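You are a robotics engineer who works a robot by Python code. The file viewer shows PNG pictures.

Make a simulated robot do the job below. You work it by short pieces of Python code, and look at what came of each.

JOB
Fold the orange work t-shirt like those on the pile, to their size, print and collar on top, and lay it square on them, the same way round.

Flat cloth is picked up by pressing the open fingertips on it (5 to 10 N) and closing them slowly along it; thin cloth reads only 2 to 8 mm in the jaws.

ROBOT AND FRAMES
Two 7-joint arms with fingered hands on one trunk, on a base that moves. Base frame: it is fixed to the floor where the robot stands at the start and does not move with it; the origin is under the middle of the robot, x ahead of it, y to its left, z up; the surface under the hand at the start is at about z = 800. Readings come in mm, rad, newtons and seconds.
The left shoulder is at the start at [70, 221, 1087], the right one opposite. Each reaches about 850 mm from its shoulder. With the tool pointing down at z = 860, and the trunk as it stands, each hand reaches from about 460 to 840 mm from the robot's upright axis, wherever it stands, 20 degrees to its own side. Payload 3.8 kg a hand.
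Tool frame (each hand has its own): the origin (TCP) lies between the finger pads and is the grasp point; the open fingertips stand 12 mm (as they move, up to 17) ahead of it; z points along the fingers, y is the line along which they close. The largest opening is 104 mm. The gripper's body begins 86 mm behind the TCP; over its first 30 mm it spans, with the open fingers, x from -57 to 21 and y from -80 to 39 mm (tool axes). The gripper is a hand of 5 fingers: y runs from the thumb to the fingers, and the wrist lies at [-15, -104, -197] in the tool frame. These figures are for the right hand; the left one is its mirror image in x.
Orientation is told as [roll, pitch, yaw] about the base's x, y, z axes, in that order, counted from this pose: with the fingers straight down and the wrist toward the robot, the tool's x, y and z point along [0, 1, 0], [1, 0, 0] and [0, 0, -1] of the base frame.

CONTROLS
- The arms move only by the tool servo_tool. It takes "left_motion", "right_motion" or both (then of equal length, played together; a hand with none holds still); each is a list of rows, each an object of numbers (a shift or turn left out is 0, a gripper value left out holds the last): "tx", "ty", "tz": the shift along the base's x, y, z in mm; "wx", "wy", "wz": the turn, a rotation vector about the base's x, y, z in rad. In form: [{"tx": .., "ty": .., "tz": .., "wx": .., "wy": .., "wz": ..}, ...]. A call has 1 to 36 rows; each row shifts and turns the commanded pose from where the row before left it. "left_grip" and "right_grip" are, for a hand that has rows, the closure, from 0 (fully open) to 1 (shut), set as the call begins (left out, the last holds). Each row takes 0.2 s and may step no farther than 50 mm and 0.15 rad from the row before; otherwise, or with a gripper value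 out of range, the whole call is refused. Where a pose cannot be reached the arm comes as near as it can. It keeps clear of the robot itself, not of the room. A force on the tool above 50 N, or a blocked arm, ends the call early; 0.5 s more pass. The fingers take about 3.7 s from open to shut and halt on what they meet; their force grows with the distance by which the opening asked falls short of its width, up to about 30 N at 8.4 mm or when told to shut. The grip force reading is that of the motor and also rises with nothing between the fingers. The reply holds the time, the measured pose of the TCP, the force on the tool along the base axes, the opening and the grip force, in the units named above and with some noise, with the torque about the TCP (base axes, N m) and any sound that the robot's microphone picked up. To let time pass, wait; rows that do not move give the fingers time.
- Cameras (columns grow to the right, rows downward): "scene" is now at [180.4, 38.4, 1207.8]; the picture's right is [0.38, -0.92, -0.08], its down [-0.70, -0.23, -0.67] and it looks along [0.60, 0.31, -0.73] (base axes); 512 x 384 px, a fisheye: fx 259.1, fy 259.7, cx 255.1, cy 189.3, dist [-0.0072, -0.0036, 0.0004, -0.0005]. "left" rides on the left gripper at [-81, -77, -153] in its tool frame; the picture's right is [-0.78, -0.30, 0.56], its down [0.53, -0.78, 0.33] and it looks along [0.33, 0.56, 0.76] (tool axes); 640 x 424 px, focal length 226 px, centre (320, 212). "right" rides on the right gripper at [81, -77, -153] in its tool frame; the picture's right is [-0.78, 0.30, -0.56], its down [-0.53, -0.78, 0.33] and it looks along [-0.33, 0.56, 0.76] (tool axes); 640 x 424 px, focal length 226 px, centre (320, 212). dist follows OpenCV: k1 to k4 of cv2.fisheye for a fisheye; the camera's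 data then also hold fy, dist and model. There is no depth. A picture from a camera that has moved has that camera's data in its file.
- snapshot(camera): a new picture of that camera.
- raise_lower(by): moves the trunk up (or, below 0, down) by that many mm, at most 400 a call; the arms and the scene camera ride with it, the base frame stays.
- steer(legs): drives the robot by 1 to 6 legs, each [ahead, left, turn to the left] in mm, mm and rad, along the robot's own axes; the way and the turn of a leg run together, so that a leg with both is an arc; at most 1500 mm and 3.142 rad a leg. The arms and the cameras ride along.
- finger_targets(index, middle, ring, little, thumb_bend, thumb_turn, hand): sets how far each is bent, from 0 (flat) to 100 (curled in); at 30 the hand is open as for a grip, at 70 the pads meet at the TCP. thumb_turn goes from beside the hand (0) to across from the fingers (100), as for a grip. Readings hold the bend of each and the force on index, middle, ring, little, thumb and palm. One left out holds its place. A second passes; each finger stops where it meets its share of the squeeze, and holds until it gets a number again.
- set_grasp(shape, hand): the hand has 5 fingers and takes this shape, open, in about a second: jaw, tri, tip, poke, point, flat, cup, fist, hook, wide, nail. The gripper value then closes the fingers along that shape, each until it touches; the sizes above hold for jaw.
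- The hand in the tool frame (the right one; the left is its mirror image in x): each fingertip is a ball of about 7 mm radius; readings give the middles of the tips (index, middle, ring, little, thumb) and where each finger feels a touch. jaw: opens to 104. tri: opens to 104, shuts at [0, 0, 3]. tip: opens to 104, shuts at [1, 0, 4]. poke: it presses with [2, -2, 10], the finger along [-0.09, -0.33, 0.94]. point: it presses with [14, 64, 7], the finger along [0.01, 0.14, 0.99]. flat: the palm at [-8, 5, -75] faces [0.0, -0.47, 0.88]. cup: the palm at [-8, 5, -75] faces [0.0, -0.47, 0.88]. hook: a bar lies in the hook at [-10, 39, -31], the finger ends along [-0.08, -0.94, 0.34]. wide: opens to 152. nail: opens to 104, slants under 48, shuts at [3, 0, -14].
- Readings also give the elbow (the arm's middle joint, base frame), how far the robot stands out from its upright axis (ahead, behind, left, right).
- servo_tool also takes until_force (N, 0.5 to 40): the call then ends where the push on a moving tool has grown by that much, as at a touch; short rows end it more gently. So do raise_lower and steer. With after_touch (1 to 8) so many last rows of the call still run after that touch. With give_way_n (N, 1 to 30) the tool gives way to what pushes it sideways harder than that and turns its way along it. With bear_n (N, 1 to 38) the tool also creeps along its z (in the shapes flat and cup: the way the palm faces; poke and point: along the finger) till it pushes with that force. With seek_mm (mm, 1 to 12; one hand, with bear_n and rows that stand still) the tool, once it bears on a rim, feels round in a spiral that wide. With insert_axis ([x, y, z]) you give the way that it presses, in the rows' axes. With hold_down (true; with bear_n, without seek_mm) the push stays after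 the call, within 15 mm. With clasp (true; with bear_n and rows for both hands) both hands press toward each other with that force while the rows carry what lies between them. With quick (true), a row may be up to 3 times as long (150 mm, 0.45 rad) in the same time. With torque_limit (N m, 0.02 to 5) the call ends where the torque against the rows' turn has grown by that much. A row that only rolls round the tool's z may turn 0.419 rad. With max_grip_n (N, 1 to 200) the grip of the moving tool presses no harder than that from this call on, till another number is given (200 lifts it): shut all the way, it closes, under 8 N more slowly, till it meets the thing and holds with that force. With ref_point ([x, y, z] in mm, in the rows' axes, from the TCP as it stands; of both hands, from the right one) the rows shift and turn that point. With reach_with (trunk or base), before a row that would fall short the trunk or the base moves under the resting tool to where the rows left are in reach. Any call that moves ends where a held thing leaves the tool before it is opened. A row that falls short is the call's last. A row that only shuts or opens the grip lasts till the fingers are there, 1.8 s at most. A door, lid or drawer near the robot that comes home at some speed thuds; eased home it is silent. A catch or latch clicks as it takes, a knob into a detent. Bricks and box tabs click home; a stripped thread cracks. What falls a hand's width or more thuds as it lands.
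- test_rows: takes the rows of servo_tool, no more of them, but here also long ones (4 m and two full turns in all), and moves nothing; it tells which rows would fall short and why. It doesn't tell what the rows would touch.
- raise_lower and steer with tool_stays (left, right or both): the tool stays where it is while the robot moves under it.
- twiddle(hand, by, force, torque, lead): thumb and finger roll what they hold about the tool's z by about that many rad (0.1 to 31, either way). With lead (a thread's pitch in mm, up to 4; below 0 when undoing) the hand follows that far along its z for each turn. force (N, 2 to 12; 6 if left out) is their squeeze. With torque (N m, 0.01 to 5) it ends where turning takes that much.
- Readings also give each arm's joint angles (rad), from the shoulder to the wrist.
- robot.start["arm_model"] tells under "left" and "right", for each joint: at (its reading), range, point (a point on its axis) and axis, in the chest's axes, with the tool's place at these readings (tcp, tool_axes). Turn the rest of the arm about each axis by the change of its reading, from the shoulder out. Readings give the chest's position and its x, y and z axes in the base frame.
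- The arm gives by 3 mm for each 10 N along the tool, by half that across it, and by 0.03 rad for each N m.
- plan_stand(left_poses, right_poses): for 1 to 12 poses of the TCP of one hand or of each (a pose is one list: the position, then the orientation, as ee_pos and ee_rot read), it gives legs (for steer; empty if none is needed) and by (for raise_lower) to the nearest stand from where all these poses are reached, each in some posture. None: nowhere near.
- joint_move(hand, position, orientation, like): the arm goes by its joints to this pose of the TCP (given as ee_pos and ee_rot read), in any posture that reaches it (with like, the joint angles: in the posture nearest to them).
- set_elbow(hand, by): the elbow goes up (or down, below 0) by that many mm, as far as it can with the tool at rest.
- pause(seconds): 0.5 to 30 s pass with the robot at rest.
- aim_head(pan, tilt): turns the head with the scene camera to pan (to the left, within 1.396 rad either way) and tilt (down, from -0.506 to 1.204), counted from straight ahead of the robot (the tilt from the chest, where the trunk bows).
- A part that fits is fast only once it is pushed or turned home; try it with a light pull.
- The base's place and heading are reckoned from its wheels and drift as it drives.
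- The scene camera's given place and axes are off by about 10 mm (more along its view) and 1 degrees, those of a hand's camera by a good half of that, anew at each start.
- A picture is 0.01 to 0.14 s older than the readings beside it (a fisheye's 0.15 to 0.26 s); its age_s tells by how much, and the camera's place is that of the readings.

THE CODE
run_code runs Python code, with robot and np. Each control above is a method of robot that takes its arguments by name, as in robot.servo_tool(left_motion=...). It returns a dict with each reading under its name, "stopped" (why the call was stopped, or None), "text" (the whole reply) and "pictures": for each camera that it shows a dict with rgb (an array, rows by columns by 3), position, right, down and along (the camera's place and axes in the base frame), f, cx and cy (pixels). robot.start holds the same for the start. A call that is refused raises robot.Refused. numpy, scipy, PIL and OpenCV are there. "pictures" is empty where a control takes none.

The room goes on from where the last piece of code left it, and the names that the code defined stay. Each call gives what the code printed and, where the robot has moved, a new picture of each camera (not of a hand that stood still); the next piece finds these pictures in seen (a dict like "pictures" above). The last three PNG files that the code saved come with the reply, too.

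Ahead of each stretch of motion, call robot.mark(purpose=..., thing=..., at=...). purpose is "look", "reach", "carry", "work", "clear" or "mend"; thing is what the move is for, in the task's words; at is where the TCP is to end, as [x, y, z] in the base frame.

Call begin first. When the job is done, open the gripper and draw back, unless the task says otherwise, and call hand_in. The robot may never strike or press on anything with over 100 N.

Request:
begin()

```text
The code runs in /workdir/runs/start0.
time: 0.0
left_ee_pos: [374.9, 462.3, 1021.8]
left_ee_rot: [0.003, 0.009, -0.004]
left_ft_force: [0.0, 0.0, 0.0]
left_torque: [0.0, 0.0, 0.0]
left_grip_width: 103.8
left_finger_force: 0.0
left_shape: jaw
left_bend: [30.0, 30.0, 30.0, 30.0, 30.0, 97.0]
left_finger forces: [0.0, 0.1, 0.0, 0.0, 0.1, 0.1]
left_fingertips: [[-6.5, 58.1, 3.5], [10.9, 58.8, 3.1], [28.4, 59.6, 0.6], [43.0, 56.7, -19.0], [-0.1, -59.1, 1.6]]
left_joint angles: [-0.279, 1.131, 1.206, 2.136, 1.436, -1.702, 0.147]
left_elbow: [33.0, 497.2, 995.0]
right_ee_pos: [563.4, 52.1, 1060.4]
right_ee_rot: [0.002, -0.007, -0.004]
right_ft_force: [0.0, 0.0, 0.0]
right_torque: [0.0, 0.0, 0.0]
right_grip_width: 103.8
right_finger_force: 0.1
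right_shape: jaw
right_bend: [30.0, 30.0, 30.0, 30.0, 30.0, 97.0]
right_finger forces: [0.0, 0.0, 0.0, 0.0, 0.0, 0.0]
right_fingertips: [[5.8, 58.8, 2.5], [-10.6, 59.3, 4.0], [-28.6, 59.1, 0.3], [-42.9, 57.0, -19.0], [0.0, -59.0, 1.7]]
right_joint angles: [1.932, 0.208, -1.253, 1.497, -2.084, 1.716, -1.965]
right_elbow: [357.0, -254.1, 1140.1]
trunk travel left (down, up): [-172.0, 285.0]
robot x, y, heading: [-0.3, -0.9, 0.0]
stands out: [640.0, 320.0, 560.0, 320.0]
chest position: [31.5, 0.1, 1095.6]
chest axes: [[0.9775, -0.0001, -0.2109], [0.0, 1.0, -0.0001], [0.2109, 0.0001, 0.9775]]
head pan, tilt: [0.394, 0.632]
at 0 s; pictures: scene, right, left
```

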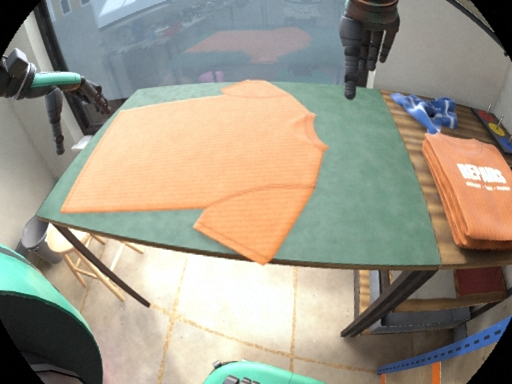

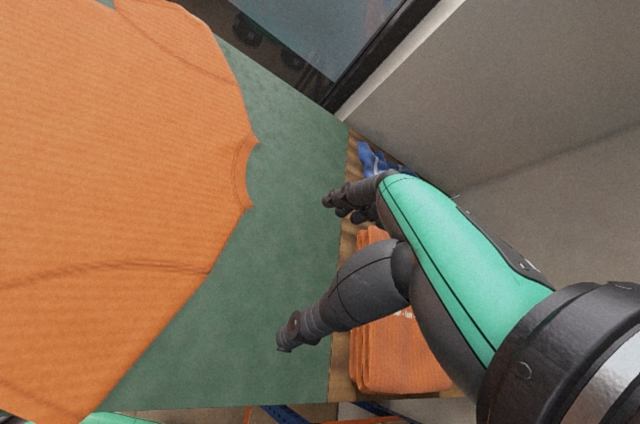

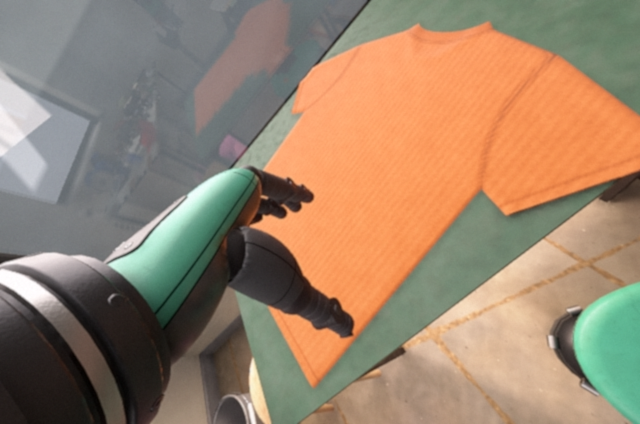

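```python
import numpy as np, cv2, json
from PIL import Image
print(robot.start.keys())
for k,v in robot.start['pictures'].items():
    print(k,{a:(b if a!='rgb' else b.shape) for a,b in v.items()})
print(robot.start['arm_model'])
def proj(p,P):
    P=np.asarray(P,float); d=P-np.array(p['position'])
    x=d@np.array(p['right']); y=d@np.array(p['down']); z=d@np.array(p['along'])
    if 'dist' in p and p.get('model','').startswith('fish'):
        r=np.hypot(x,y); th=np.arctan2(r,z); k=p['dist']
        td=th*(1+k[0]*th**2+k[1]*th**4+k[2]*th**6+k[3]*th**8)
        s=td/np.maximum(r,1e-9)
        return np.stack([p['cx']+p['f']*x*s,p['cy']+p.get('fy',p['f'])*y*s],-1)
    z=np.where(z>1,z,np.nan)
    return np.stack([p['cx']+p['f']*x/z,p['cy']+p['f']*y/z],-1)
def ray(p,u,v):
    x=(u-p['cx'])/p['f']; y=(v-p['cy'])/p.get('fy',p['f'])
    if 'dist' in p and p.get('model','').startswith('fish'):
        td=np.hypot(x,y); th=td; k=p['dist']
        for i in range(20): th=td/(1+k[0]*th**2+k[1]*th**4+k[2]*th**6+k[3]*th**8)
        s=np.sin(th)/max(td,1e-9); d=np.array([x*s,y*s,np.cos(th)])
    else: d=np.array([x,y,1.])
    w=d[0]*np.array(p['right'])+d[1]*np.array(p['down'])+d[2]*np.array(p['along'])
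    return w/np.linalg.norm(w)
def hit(p,u,v,z=800):
    r=ray(p,u,v); o=np.array(p['position']); return o+r*(z-o[2])/r[2]
def ortho(p,z=800,x0=250,x1=1200,y0=-700,y1=900,s=0.8,grid=100):
    # up = +x, left = +y
    H=int((x1-x0)*s); W=int((y1-y0)*s)
    X=x1-np.arange(H)/s; Y=y1-np.arange(W)/s
    XX,YY=np.meshgrid(X,Y,indexing='ij')
    uv=proj(p,np.stack([XX,YY,np.full_like(XX,z)],-1)); uv=np.nan_to_num(uv,nan=-10).astype(np.float32)
    im=cv2.remap(np.ascontiguousarray(p['rgb']),uv[...,0],uv[...,1],cv2.INTER_CUBIC)
    if grid:
        ov=im.copy()
        for x in range(int(np.ceil(x0/grid))*grid,int(x1)+1,grid):
            r=int((x1-x)*s); cv2.line(ov,(0,r),(W,r),(255,255,255),1)
        for y in range(int(np.ceil(y0/grid))*grid,int(y1)+1,grid):
            c=int((y1-y)*s); cv2.line(ov,(c,0),(c,H),(255,255,255),1)
        im=cv2.addWeighted(ov,0.3,im,0.7,0)
        for x in range(int(np.ceil(x0/grid))*grid,int(x1)+1,grid):
            cv2.putText(im,str(x),(2,int((x1-x)*s)-2),0,0.4,(255,255,0),1)
        for y in range(int(np.ceil(y0/grid))*grid,int(y1)+1,grid):
            cv2.putText(im,str(y),(int((y1-y)*s)+2,12),0,0.4,(255,255,0),1)
    return im
def save(im,n): Image.fromarray(im).save(n)
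S0=robot.start['pictures']
for k in S0: save(ortho(S0[k]),f'o_{k}.png')
```

```text
dict_keys(['stopped', 'text', 'time', 'left_ee_pos', 'left_ee_rot', 'left_ft_force', 'left_torque', 'left_grip_width', 'left_finger_force', 'left_shape', 'left_bend', 'left_finger forces', 'left_fingertips', 'left_joint angles', 'left_elbow', 'right_ee_pos', 'right_ee_rot', 'right_ft_force', 'right_torque', 'right_grip_width', 'right_finger_force', 'right_shape', 'right_bend', 'right_finger forces', 'right_fingertips', 'right_joint angles', 'right_elbow', 'trunk travel left (down, up)', 'robot x, y, heading', 'stands out', 'chest position', 'chest axes', 'head pan, tilt', 'pictures', 'arm_model'])
scene {'position': array([ 180.4,   38.4, 1207.8]), 'right': array([ 0.3755, -0.9233, -0.0809]), 'down': array([-0.703 , -0.2269, -0.674 ]), 'along': array([ 0.6039,  0.31  , -0.7343]), 'f': 259.1, 'cx': 255.1, 'cy': 189.3, 'fy': 259.7, 'dist': array([-0.0072, -0.0036,  0.0004, -0.0005]), 'model': 'fisheye', 'age_s': 0.201, 'rgb': (384, 512, 3)}
right {'position': array([ 485.9,  134.1, 1212.7]), 'right': array([ 0.2893, -0.7783,  0.5572]), 'down': array([-0.776 , -0.5315, -0.3395]), 'along': array([ 0.5604, -0.3342, -0.7578]), 'f': 225.8, 'cx': 320.0, 'cy': 212.0, 'age_s': 0.03, 'rgb': (424, 640, 3)}
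left {'position': array([ 299.2,  381. , 1175.7]), 'right': array([-0.3031, -0.7736, -0.5565]), 'down': array([-0.7784,  0.5378, -0.3237]), 'along': array([ 0.5498,  0.3351, -0.7651]), 'f': 225.8, 'cx': 320.0, 'cy': 212.0, 'age_s': 0.048, 'rgb': (424, 640, 3)}
{'left': {'at': [-0.27943, 1.1315, 1.20532, 2.13593, 1.43571, -1.70135, 0.14678], 'range': [[-1.15192, 2.96706], [-0.40143, 2.56563], [-2.56563, 2.56563], [0.03491, 2.51327], [-2.86234, 2.86234], [-2.00713, 2.00713], [-3.00197, 3.00197]], 'point': [[39.7, 151.9, 0.2], [39.7, 221.0, 0.2], [29.4, 300.2, -35.6], [22.5, 497.0, -98.0], [86.4, 510.2, -10.6], [208.9, 477.0, 172.7], [250.2, 477.0, 136.4]], 'axis': [[0.0, -1.0, -0.0001], [0.9613, 0.0001, -0.2755], [0.1172, -0.9051, 0.4087], [0.8087, -0.1519, -0.5683], [-0.5496, 0.1493, -0.822], [-0.0988, -0.9886, -0.1134], [-0.7509, -0.0007, 0.6604]], 'slides': [False, False, False, False, False, False, False], 'tcp': [351.1, 462.3, 0.6], 'tool_axes': [[0.0022, 1.0, 0.0036], [0.9793, -0.0029, 0.2023], [0.2023, 0.0031, -0.9793]]}, 'right': {'at': [1.93156, 0.20804, -1.25315, 1.49714, -2.0834, 1.71496, -1.96611], 'range': [[-1.15192, 2.96706], [-0.40143, 2.56563], [-2.56563, 2.56563], [0.03491, 2.51327], [-2.86234, 2.86234], [-2.00713, 2.00713], [-3.00197, 3.00197]], 'point': [[39.7, -152.2, 0.2], [39.7, -221.2, 0.2], [119.9, -239.3, 30.5], [309.1, -254.1, 111.8], [350.7, -166.5, 161.7], [382.0, 36.8, 247.8], [423.9, 36.8, 212.2]], 'axis': [[0.0, -1.0, -0.0001], [0.3533, 0.0001, -0.9355], [0.9154, -0.2066, 0.3456], [-0.3959, -0.3057, 0.8659], [0.1403, 0.9117, 0.3861], [-0.5966, 0.389, -0.7019], [0.7618, -0.0004, -0.6478]], 'slides': [False, False, False, False, False, False, False], 'tcp': [527.1, 51.9, 78.2], 'tool_axes': [[0.0031, 1.0, 0.003], [0.9758, -0.0037, 0.2186], [0.2186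, 0.0023, -0.9758]]}}
at 0 s; pictures: o_scene.png, o_right.png, o_left.png
```

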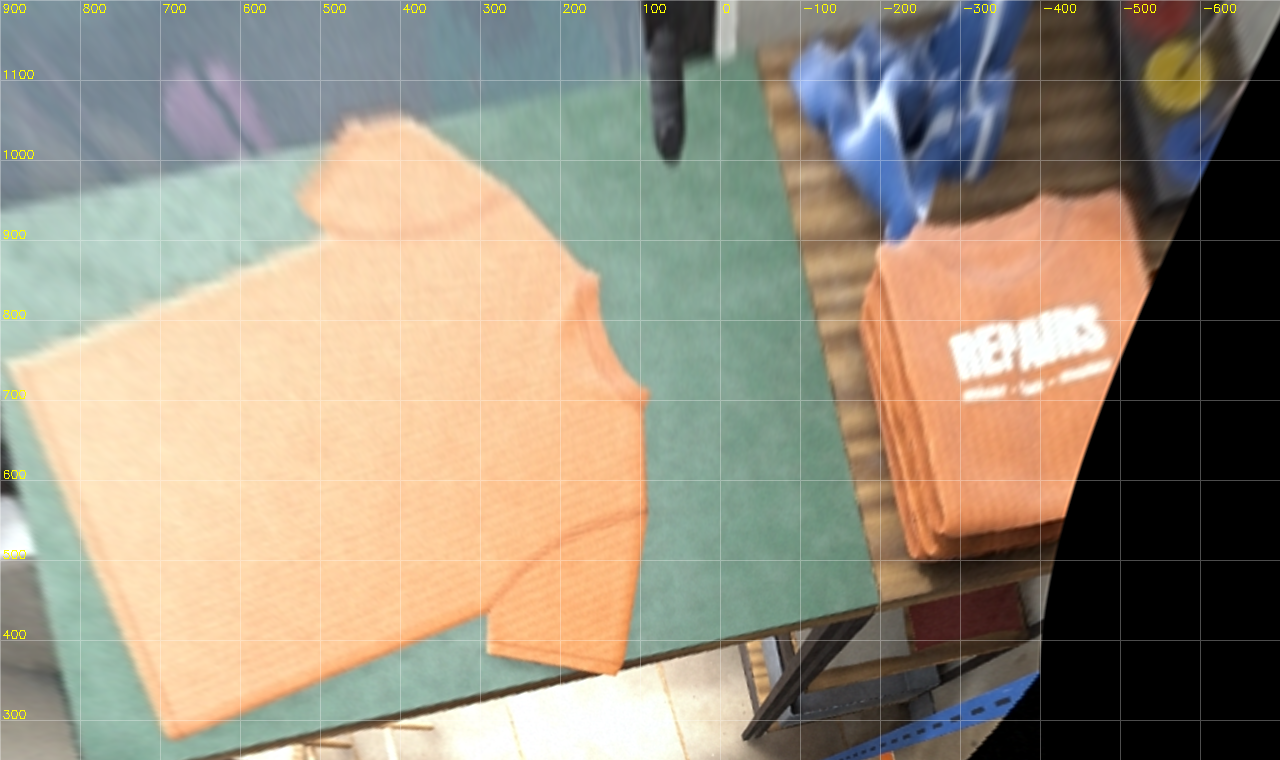

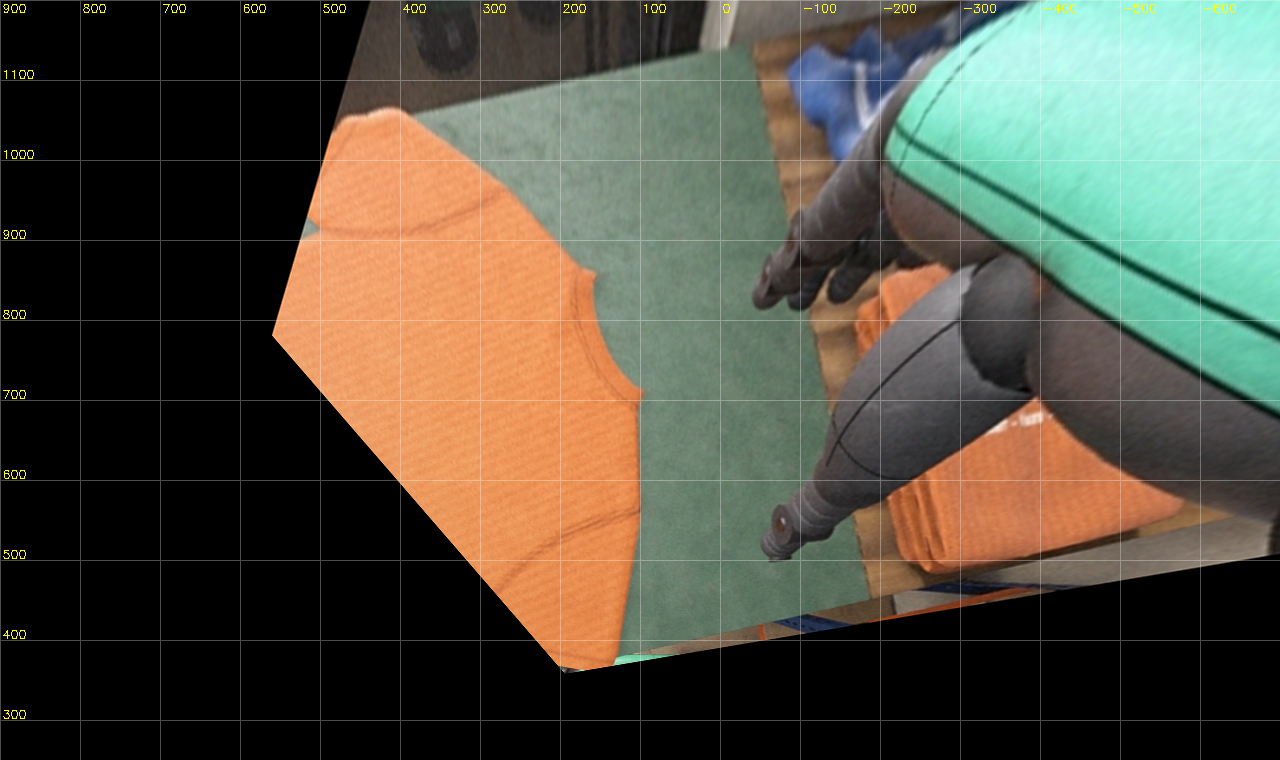

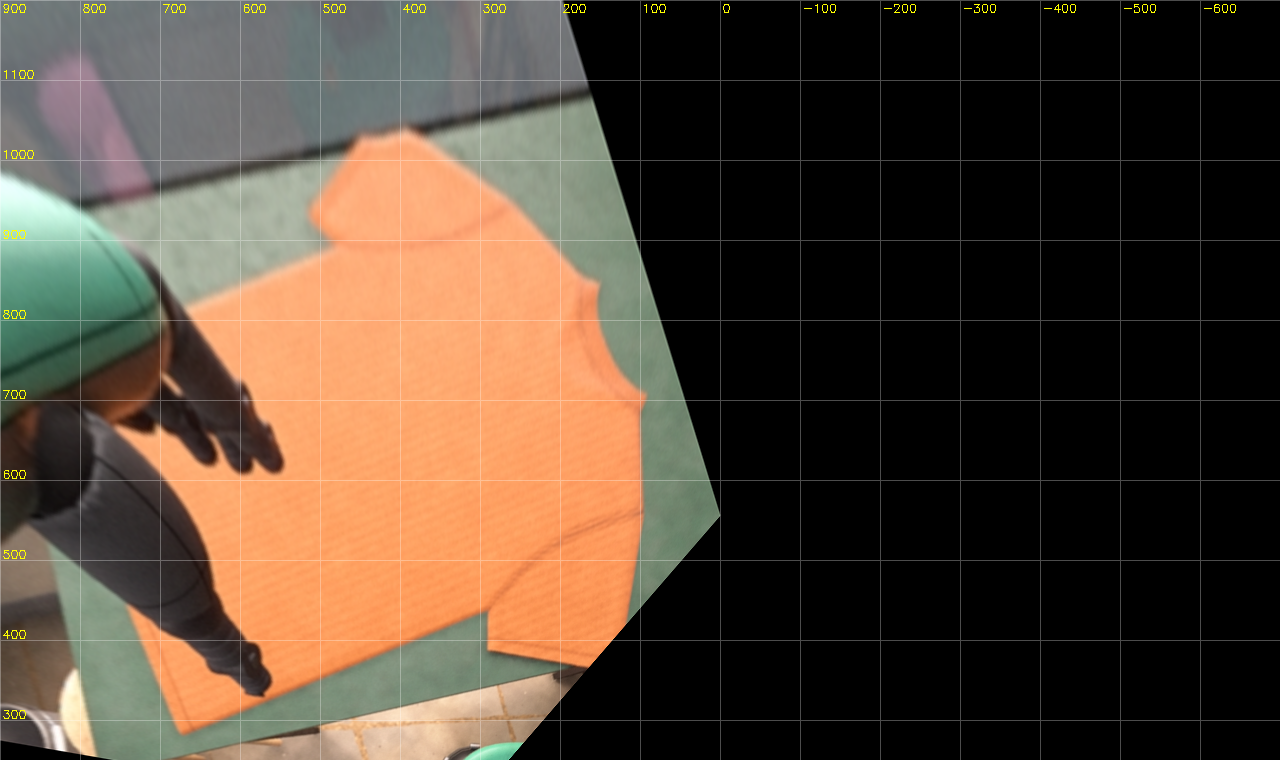

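```python
robot.mark(purpose="look",thing="pile of folded t-shirts",at=[563,52,1060])
r=robot.aim_head(pan=-0.45,tilt=0.6)
P1=robot.snapshot(camera='scene')['pictures']['scene']
print({a:b for a,b in P1.items() if a!='rgb'})
save(cv2.resize(P1['rgb'],None,fx=2.5,fy=2.5,interpolation=cv2.INTER_CUBIC),'a.png')
save(ortho(P1,z=800,x0=350,x1=1150,y0=-800,y1=100,s=1.3,grid=50),'b.png')
```

```text
{'position': array([ 179.9,  -43.7, 1211. ]), 'right': array([-0.4246, -0.9007,  0.0917]), 'down': array([-0.6718,  0.2455, -0.6989]), 'along': array([ 0.607 , -0.3584, -0.7093]), 'f': 259.1, 'cx': 255.1, 'cy': 189.3, 'fy': 259.7, 'dist': array([-0.0072, -0.0036,  0.0004, -0.0005]), 'model': 'fisheye', 'age_s': 0.228}
at 2 s; pictures: scene, a.png, b.png
```

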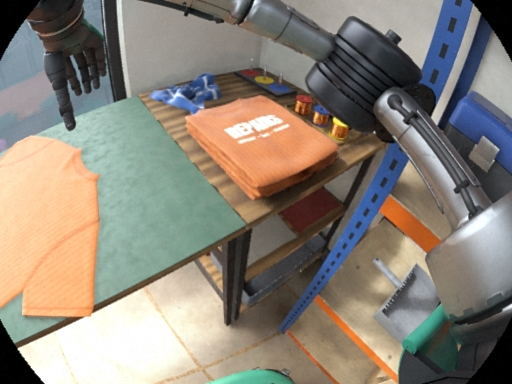

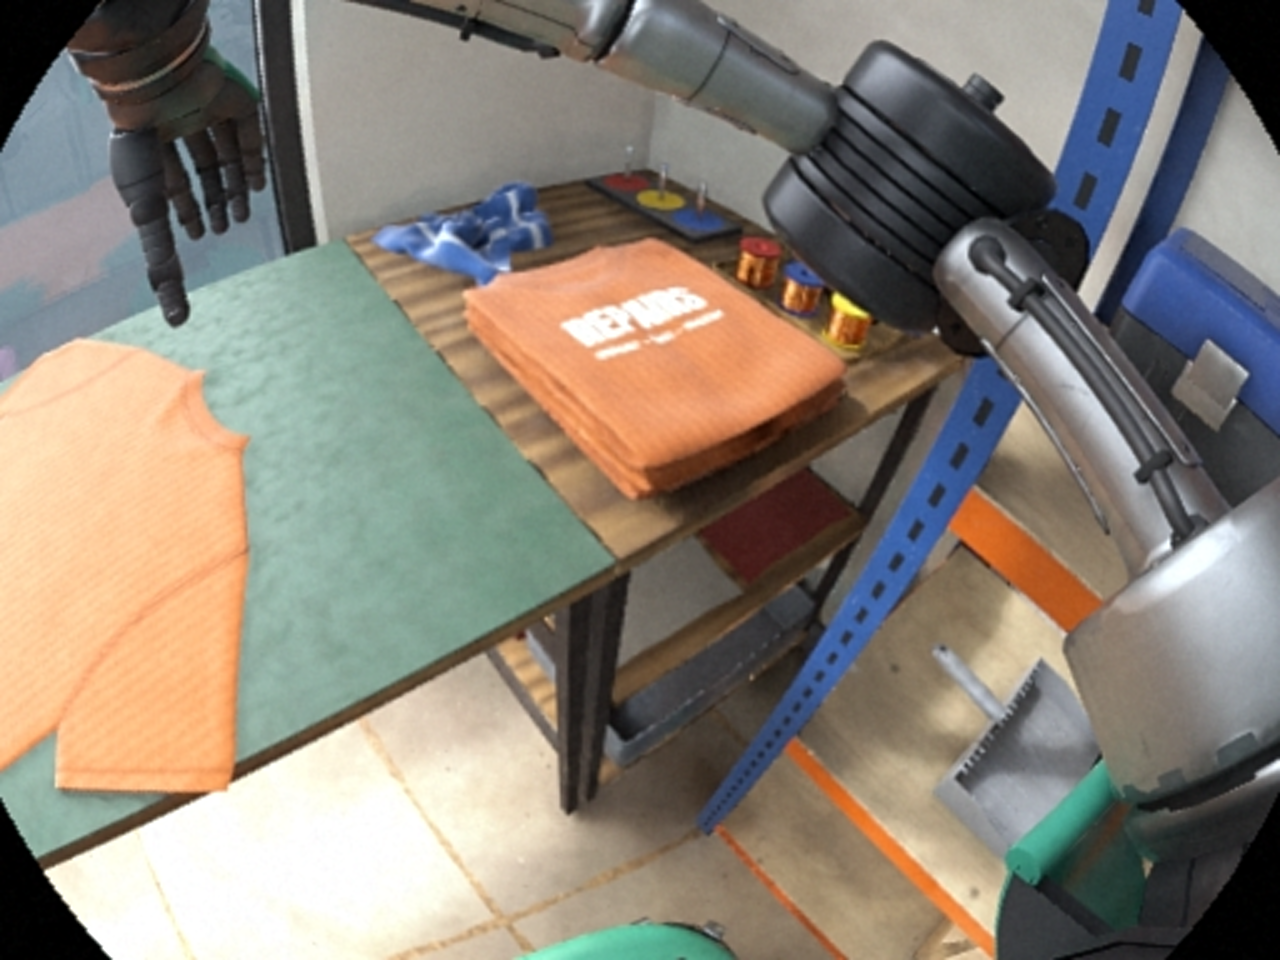

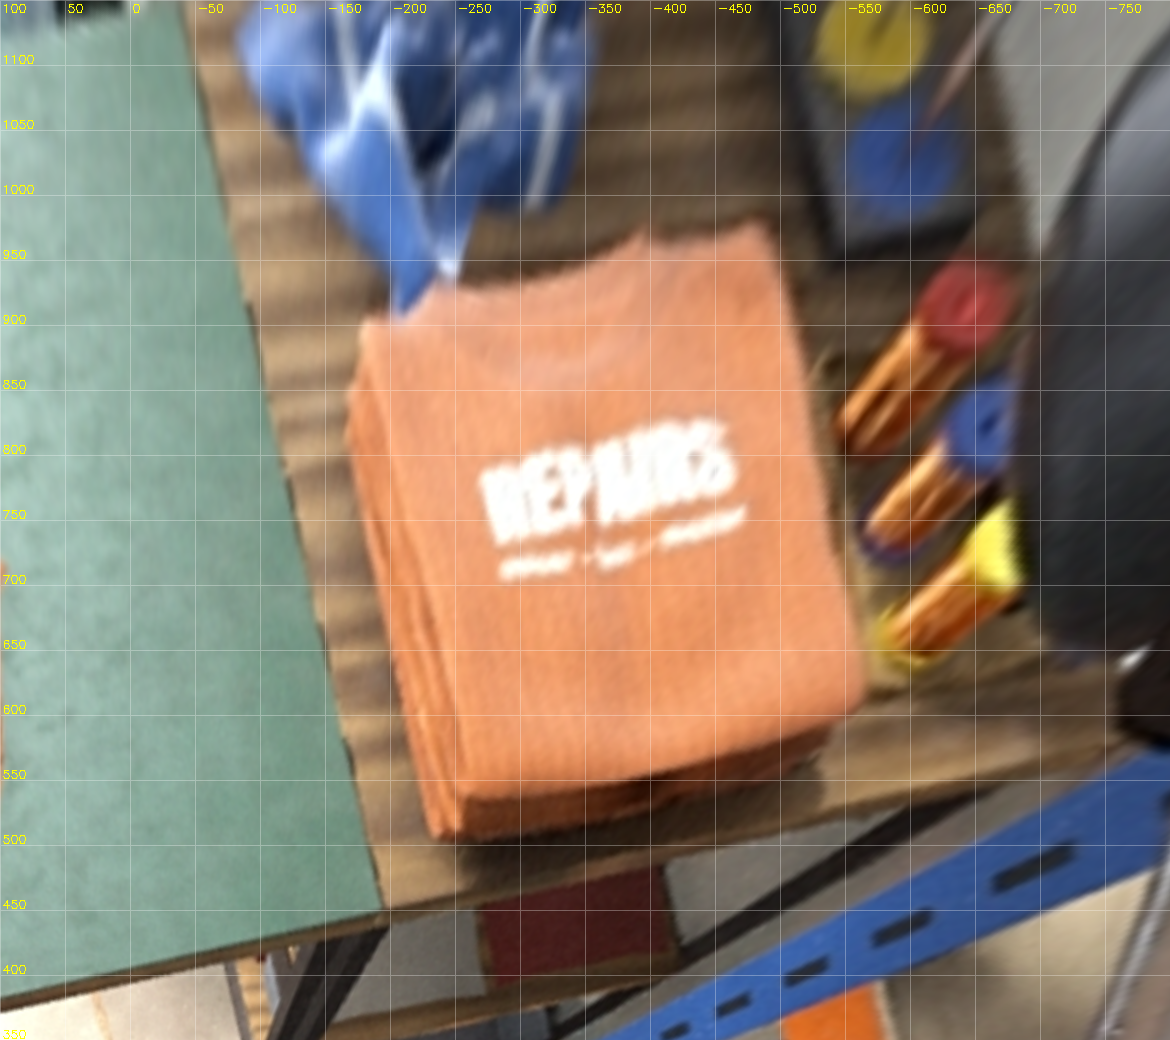

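```python
print('shelf foot',hit(P1,708/2.5,830/2.5,0))
print('leg',hit(P1,570/2.5,812/2.5,0), hit(P1,590/2.5,800/2.5,0))
print('shelf low beam', hit(P1,720/2.5,830/2.5,0),hit(P1,840/2.5,958/2.5,0))
print('leg left',hit(S0['scene'],148,306,0),'leg right',hit(S0['scene'],343,335,0))
print('stool',hit(S0['scene'],123,300,0),hit(S0['scene'],143,254,0), hit(S0['scene'],85,288,0),hit(S0['scene'],60,240,450))
R0=S0['right']
save(cv2.resize(R0['rgb'][200:424,300:500],None,fx=5,fy=5,interpolation=cv2.INTER_CUBIC),'a.png')
save(cv2.resize(P1['rgb'][80:210,170:350],None,fx=7,fy=7,interpolation=cv2.INTER_CUBIC),'b.png')
save(cv2.resize(S0['scene']['rgb'][120:260,400:512],None,fx=7,fy=7,interpolation=cv2.INTER_CUBIC),'c.png')
```

```text
shelf foot [ 330.68384887 -383.1446021     0.        ]
leg [ 467.78654897 -164.02183803    0.        ] [ 476.07955748 -207.95944973    0.        ]
shelf low beam [ 320.45703754 -403.56891902    0.        ] [ -19.83170291 -478.57434927    0.        ]
leg left [251.75962446 769.15984129   0.        ] leg right [ 468.31442098 -170.23353165    0.        ]
stool [206.10271995 925.23361596   0.        ] [501.96944153 979.4197923    0.        ] [ 127.70418016 1215.5292338     0.        ] [ 242.19605926 1087.67344355  450.        ]
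at 2 s; pictures: a.png, b.png, c.png
```

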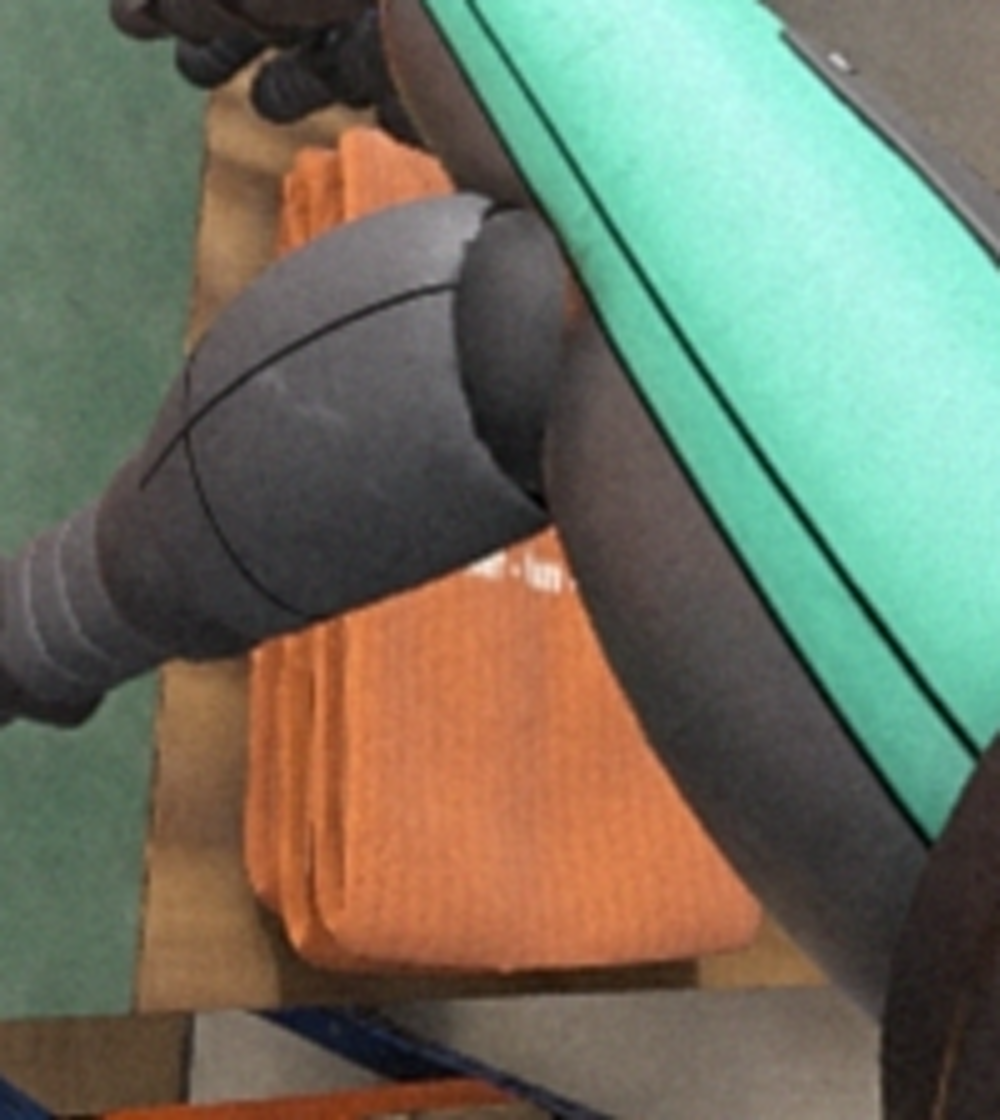

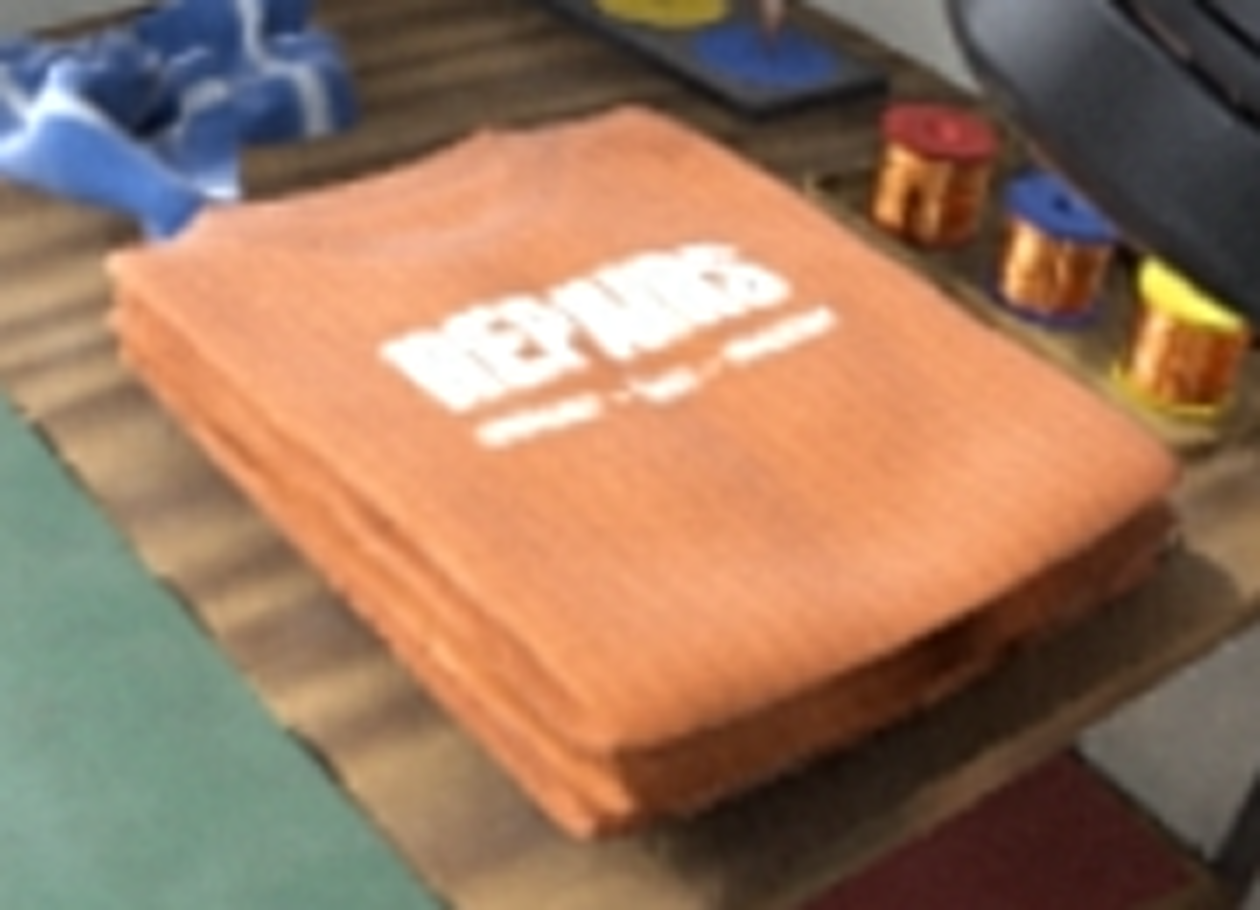

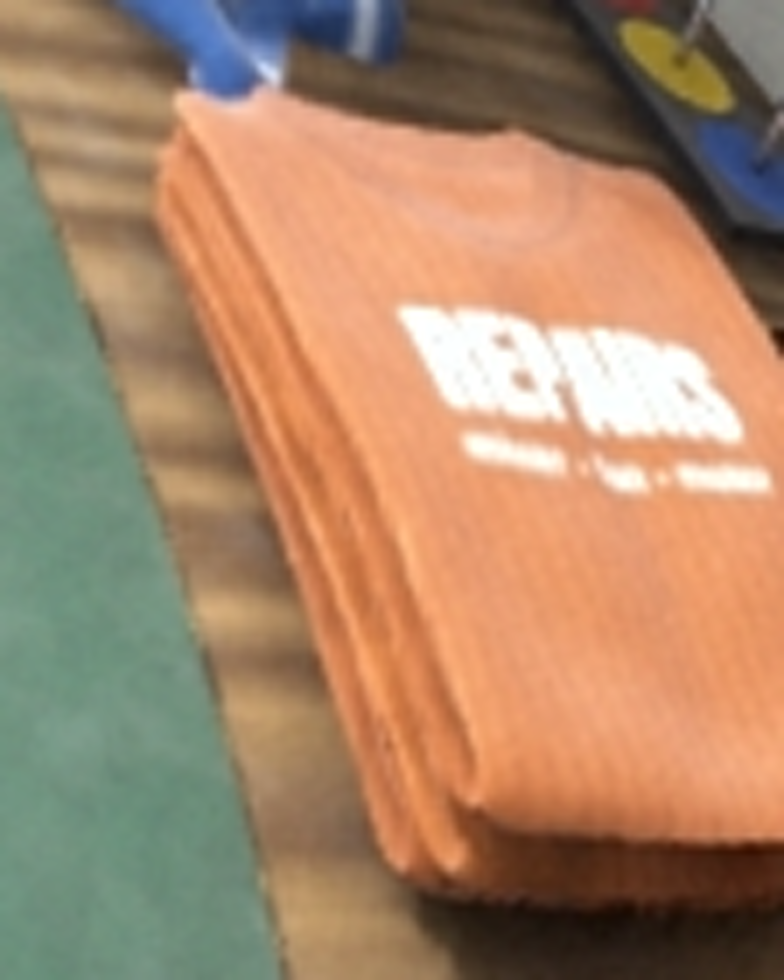

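```python
def tri(obs):
    A=np.zeros((3,3));b=np.zeros(3)
    for p,u,v in obs:
        r=ray(p,u,v);M=np.eye(3)-np.outer(r,r);A+=M;b+=M@np.array(p['position'])
    X=np.linalg.solve(A,b)
    return X.round(1),[np.round(proj(p,X)-[u,v],1) for p,u,v in obs]
Sc=S0['scene']
a=lambda u,v:(R0,300+u/5-.4,200+v/5-.4)
b=lambda u,v:(P1,170+u/7-.43,80+v/7-.43)
c=lambda u,v:(Sc,400+u/7-.43,120+v/7-.43)
print('far left',tri([a(343,133),b(108,258),c(178,97)]))
print('near left',tri([a(330,925),b(612,750),c(470,805)]))
print('near right',tri([a(758,930),b(1178,470)]))
print('text',tri([a(545,575),b(660,390),c(622,478)]))
print('table corner',tri([a(135,1012),(P1,620/2.5,560/2.5),(Sc,441,264)]))
for z in (835,845):
  C=[hit(*b(*q),z) for q in [(108,258),(640,105),(1178,470),(612,750)]]
  print(z,np.round(C),[round(np.linalg.norm(C[i]-C[(i+1)%4])) for i in range(4)])
save(ortho(P1,z=840,x0=420,x1=960,y0=-580,y1=-100,s=2,grid=50),'b.png')
save(ortho(R0,z=840,x0=420,x1=960,y0=-580,y1=-100,s=2,grid=50),'a.png')
save(ortho(Sc,z=840,x0=420,x1=960,y0=-580,y1=-100,s=2,grid=50),'c.png')
```

```text
far left (array([ 801.7, -162.7,  851.8]), [array([1.6, 0.3]), array([0.9, 1.3]), array([-1.6, -1.1])])
near left (array([ 496.7, -236.6,  843.7]), [array([1.8, 0.5]), array([0.8, 0.8]), array([-1.7, -0.6])])
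near right (array([ 556. , -498.1,  847. ]), [array([0.8, 0. ]), array([-0.3,  0.6])])
text (array([ 655.5, -334.2,  846.7]), [array([0.9, 0.5]), array([1.5, 0.5]), array([-1.7, -1.1])])
table corner (array([ 452. , -199.9,  792.4]), [array([2.2, 0.3]), array([0.5, 0.9]), array([-1.8, -0.4])])
835 [[ 840. -167.  835.]
 [ 910. -449.  835.]
 [ 570. -516.  835.]
 [ 507. -241.  835.]] [290, 346, 282, 340]
845 [[ 822. -164.  845.]
 [ 890. -438.  845.]
 [ 560. -503.  845.]
 [ 498. -235.  845.]] [282, 337, 275, 331]
at 2 s; pictures: b.png, a.png, c.png
```

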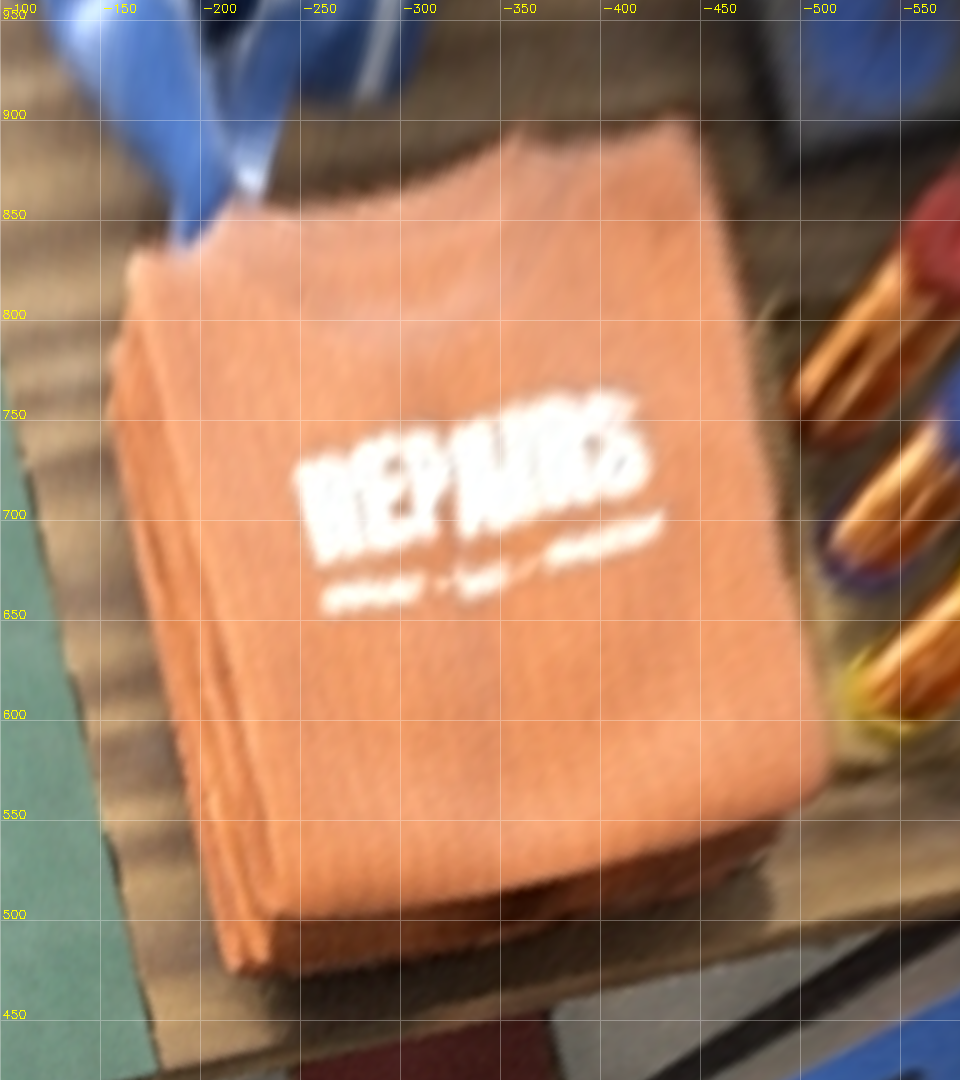

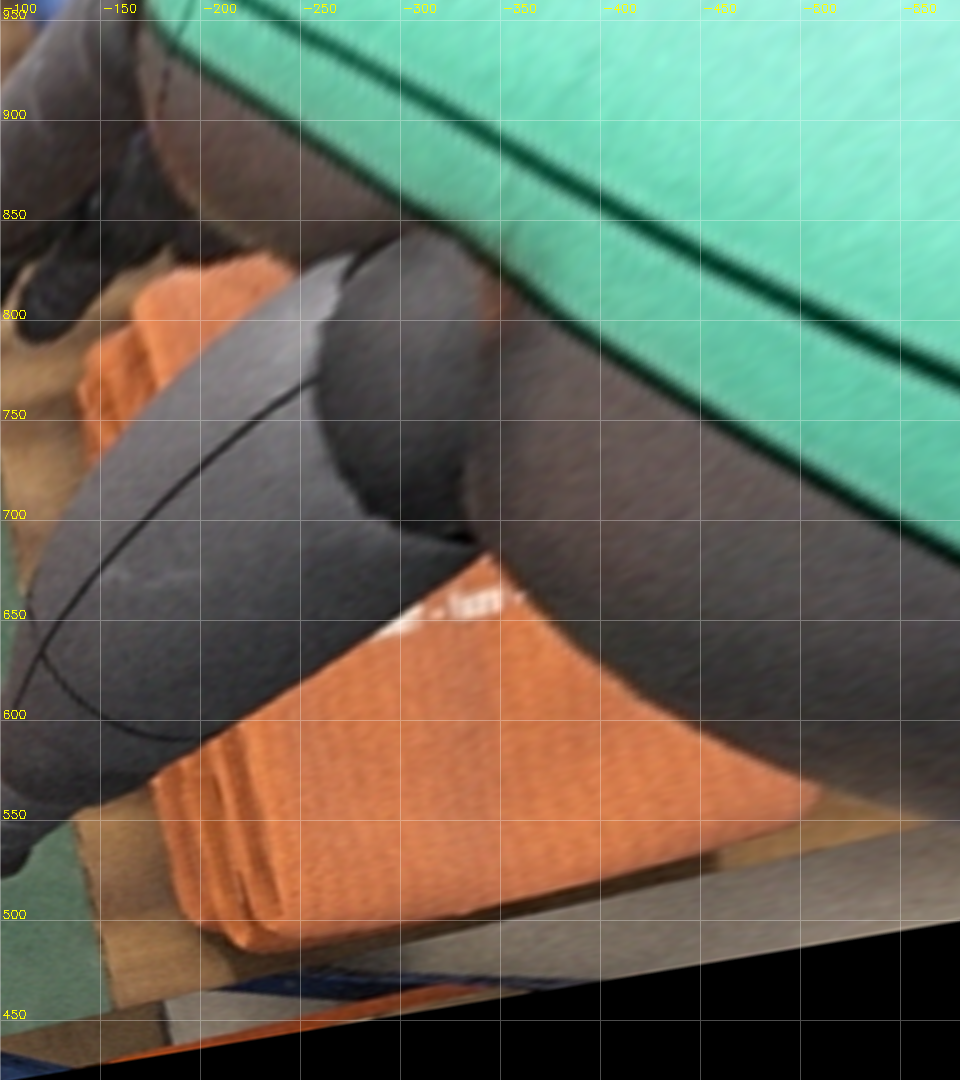

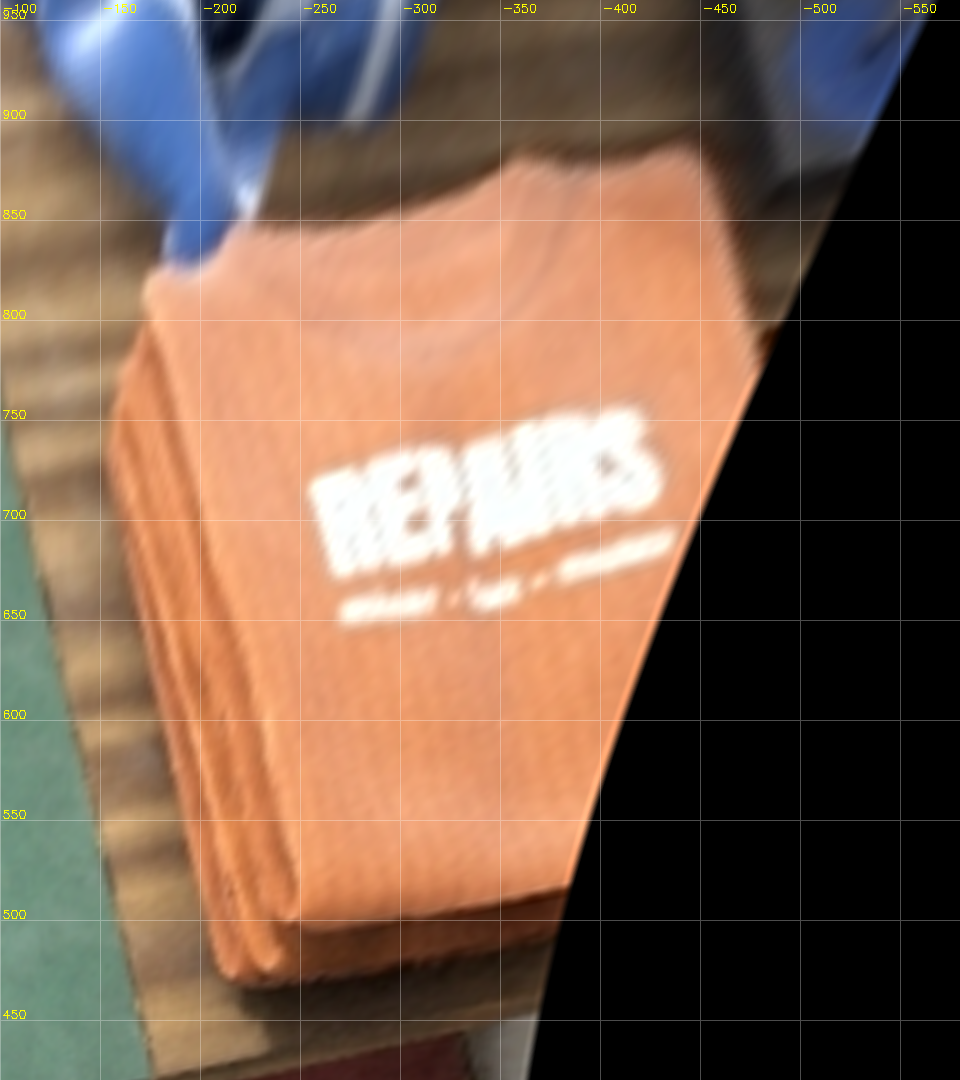

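```python
import time
from scipy.spatial.transform import Rotation as Rot
RB=np.array([[0,1,0],[1,0,0],[0,0,-1.]]).T
def Rof(rpy): return Rot.from_euler('xyz',rpy).as_matrix()
def rpyof(R): return Rot.from_matrix(R).as_euler('xyz')
last=r
def testpose(hand,pos,rpy,st=None):
    st=st or last
    d=np.array(pos)-np.array(st[hand+'_ee_pos'])
    w=Rot.from_matrix(Rof(rpy)@Rof(st[hand+'_ee_rot']).T).as_rotvec()
    row=dict(tx=d[0],ty=d[1],tz=d[2],wx=w[0],wy=w[1],wz=w[2])
    return robot.test_rows(**{hand+'_motion':[{k:float(v) for k,v in row.items()}]})
for x in (250,320,400,700,760,820,880,940):
    t=testpose('left',[x,260,805],[0,0,0]); print(x,t['text'])
print(t.keys())
for x in (760,850,950):
    print(x,robot.plan_stand(left_poses=[[x,260,805,0,0,0]],right_poses=[[x,-260,805,0,0,0]]))
for z in (150,250,350): print(z,hit(Sc,240,362,z),hit(P1,260,369,z),hit(S0['left'],580,330,z))
save(cv2.resize(S0['left']['rgb'][250:424,480:640],None,fx=5,fy=5,interpolation=cv2.INTER_CUBIC),'a.png')
```

```text
250 left hand would fall short: row 1 (row 1: joint 4 at its end (1 is at the shoulder); short by 209.0 mm and 0.0 rad; the last pose is in reach with the trunk moved by 150.0 mm; with reach_with the robot looks for a place from which the rows are in reach)
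left fingertips at the last pose, as now bent (base frame): [[308.0, 254.0, 802.0], [309.0, 271.0, 801.0], [310.0, 288.0, 805.0], [307.0, 303.0, 824.0], [191.0, 260.0, 803.0]]
320 left hand would fall short: row 1 (row 1: joint 4 at its end (1 is at the shoulder); short by 174.0 mm and 0.0 rad; the last pose is in reach with the trunk moved by 100.0 mm; with reach_with the robot looks for a place from which the rows are in reach)
left fingertips at the last pose, as now bent (base frame): [[378.0, 254.0, 802.0], [379.0, 271.0, 801.0], [380.0, 288.0, 805.0], [377.0, 303.0, 824.0], [261.0, 260.0, 803.0]]
400 left hand would fall short: row 1 (row 1: joint 4 at its end (1 is at the shoulder); short by 100.0 mm and 0.0 rad; the last pose is in reach with the trunk moved by 50.0 mm; with reach_with the robot looks for a place from which the rows are in reach)
left fingertips at the last pose, as now bent (base frame): [[458.0, 254.0, 802.0], [459.0, 271.0, 801.0], [460.0, 288.0, 805.0], [457.0, 303.0, 824.0], [341.0, 260.0, 803.0]]
700 every row is in reach
left fingertips at the last pose, as now bent (base frame): [[758.0, 254.0, 802.0], [759.0, 271.0, 801.0], [760.0, 288.0, 805.0], [757.0, 303.0, 824.0], [641.0, 260.0, 803.0]]
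760 every row is in reach
left fingertips at the last pose, as now bent (base frame): [[818.0, 254.0, 802.0], [819.0, 271.0, 801.0], [820.0, 288.0, 805.0], [817.0, 303.0, 824.0], [701.0, 260.0, 803.0]]
820 left hand would fall short: row 1 (row 1: the arm is stretched; short by 36.0 mm and 0.0 rad; the last pose is in reach with the trunk moved by -100.0 mm; with reach_with the robot looks for a place from which the rows are in reach)
left fingertips at the last pose, as now bent (base frame): [[878.0, 254.0, 802.0], [879.0, 271.0, 801.0], [880.0, 288.0, 805.0], [877.0, 303.0, 824.0], [761.0, 260.0, 803.0]]
880 left hand would fall short: row 1 (row 1: the arm is stretched; short by 105.0 mm and 0.0 rad; no clear posture reaches the last pose from here; it does with the base 100.0 mm ahead and 0.0 to the left and the trunk moved by -150.0; with reach_with the robot looks for a place from which the rows are in reach)
left fingertips at the last pose, as now bent (base frame): [[938.0, 254.0, 802.0], [939.0, 271.0, 801.0], [940.0, 288.0, 805.0], [937.0, 303.0, 824.0], [821.0, 260.0, 803.0]]
940 left hand would fall short: row 1 (row 1: the arm is stretched; short by 171.0 mm and 0.0 rad; no clear posture reaches the last pose from here; it does with the base 200.0 mm ahead and 0.0 to the left; with reach_with the robot looks for a place from which the rows are in reach)
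left fingertips at the last pose, as now bent (base frame): [[998.0, 254.0, 802.0], [999.0, 271.0, 801.0], [1000.0, 288.0, 805.0], [997.0, 303.0, 824.0], [881.0, 260.0, 803.0]]
dict_keys(['stopped', 'text', 'left hand would fall short', 'left fingertips at the last pose, as now bent (base frame)', 'pictures'])
760 {'stopped': None, 'text': 'legs: [[75.0, 0.0, 0.0]]\nby: -100.0', 'legs': [[75.0, 0.0, 0.0]], 'by': -100.0, 'pictures': {}}
850 {'stopped': None, 'text': 'legs: [[150.0, 0.0, 0.0]]\nby: -100.0', 'legs': [[150.0, 0.0, 0.0]], 'by': -100.0, 'pictures': {}}
950 {'stopped': None, 'text': 'legs: [[225.0, 75.0, 0.0]]\nby: 0.0', 'legs': [[225.0, 75.0, 0.0]], 'by': 0.0, 'pictures': {}}
150 [199.5894192  201.77834196 150.        ] [ 210.47400766 -187.00199524  150.        ] [165.05620672 202.16023989 150.        ]
250 [197.77533155 186.33323495 250.        ] [ 207.59238583 -173.49568089  250.        ] [178.13447456 219.59611394 250.        ]
350 [195.96124389 170.88812794 350.        ] [ 204.71076399 -159.98936654  350.        ] [191.21274241 237.03198799 350.        ]
at 2 s; pictures: scene, a.png
```

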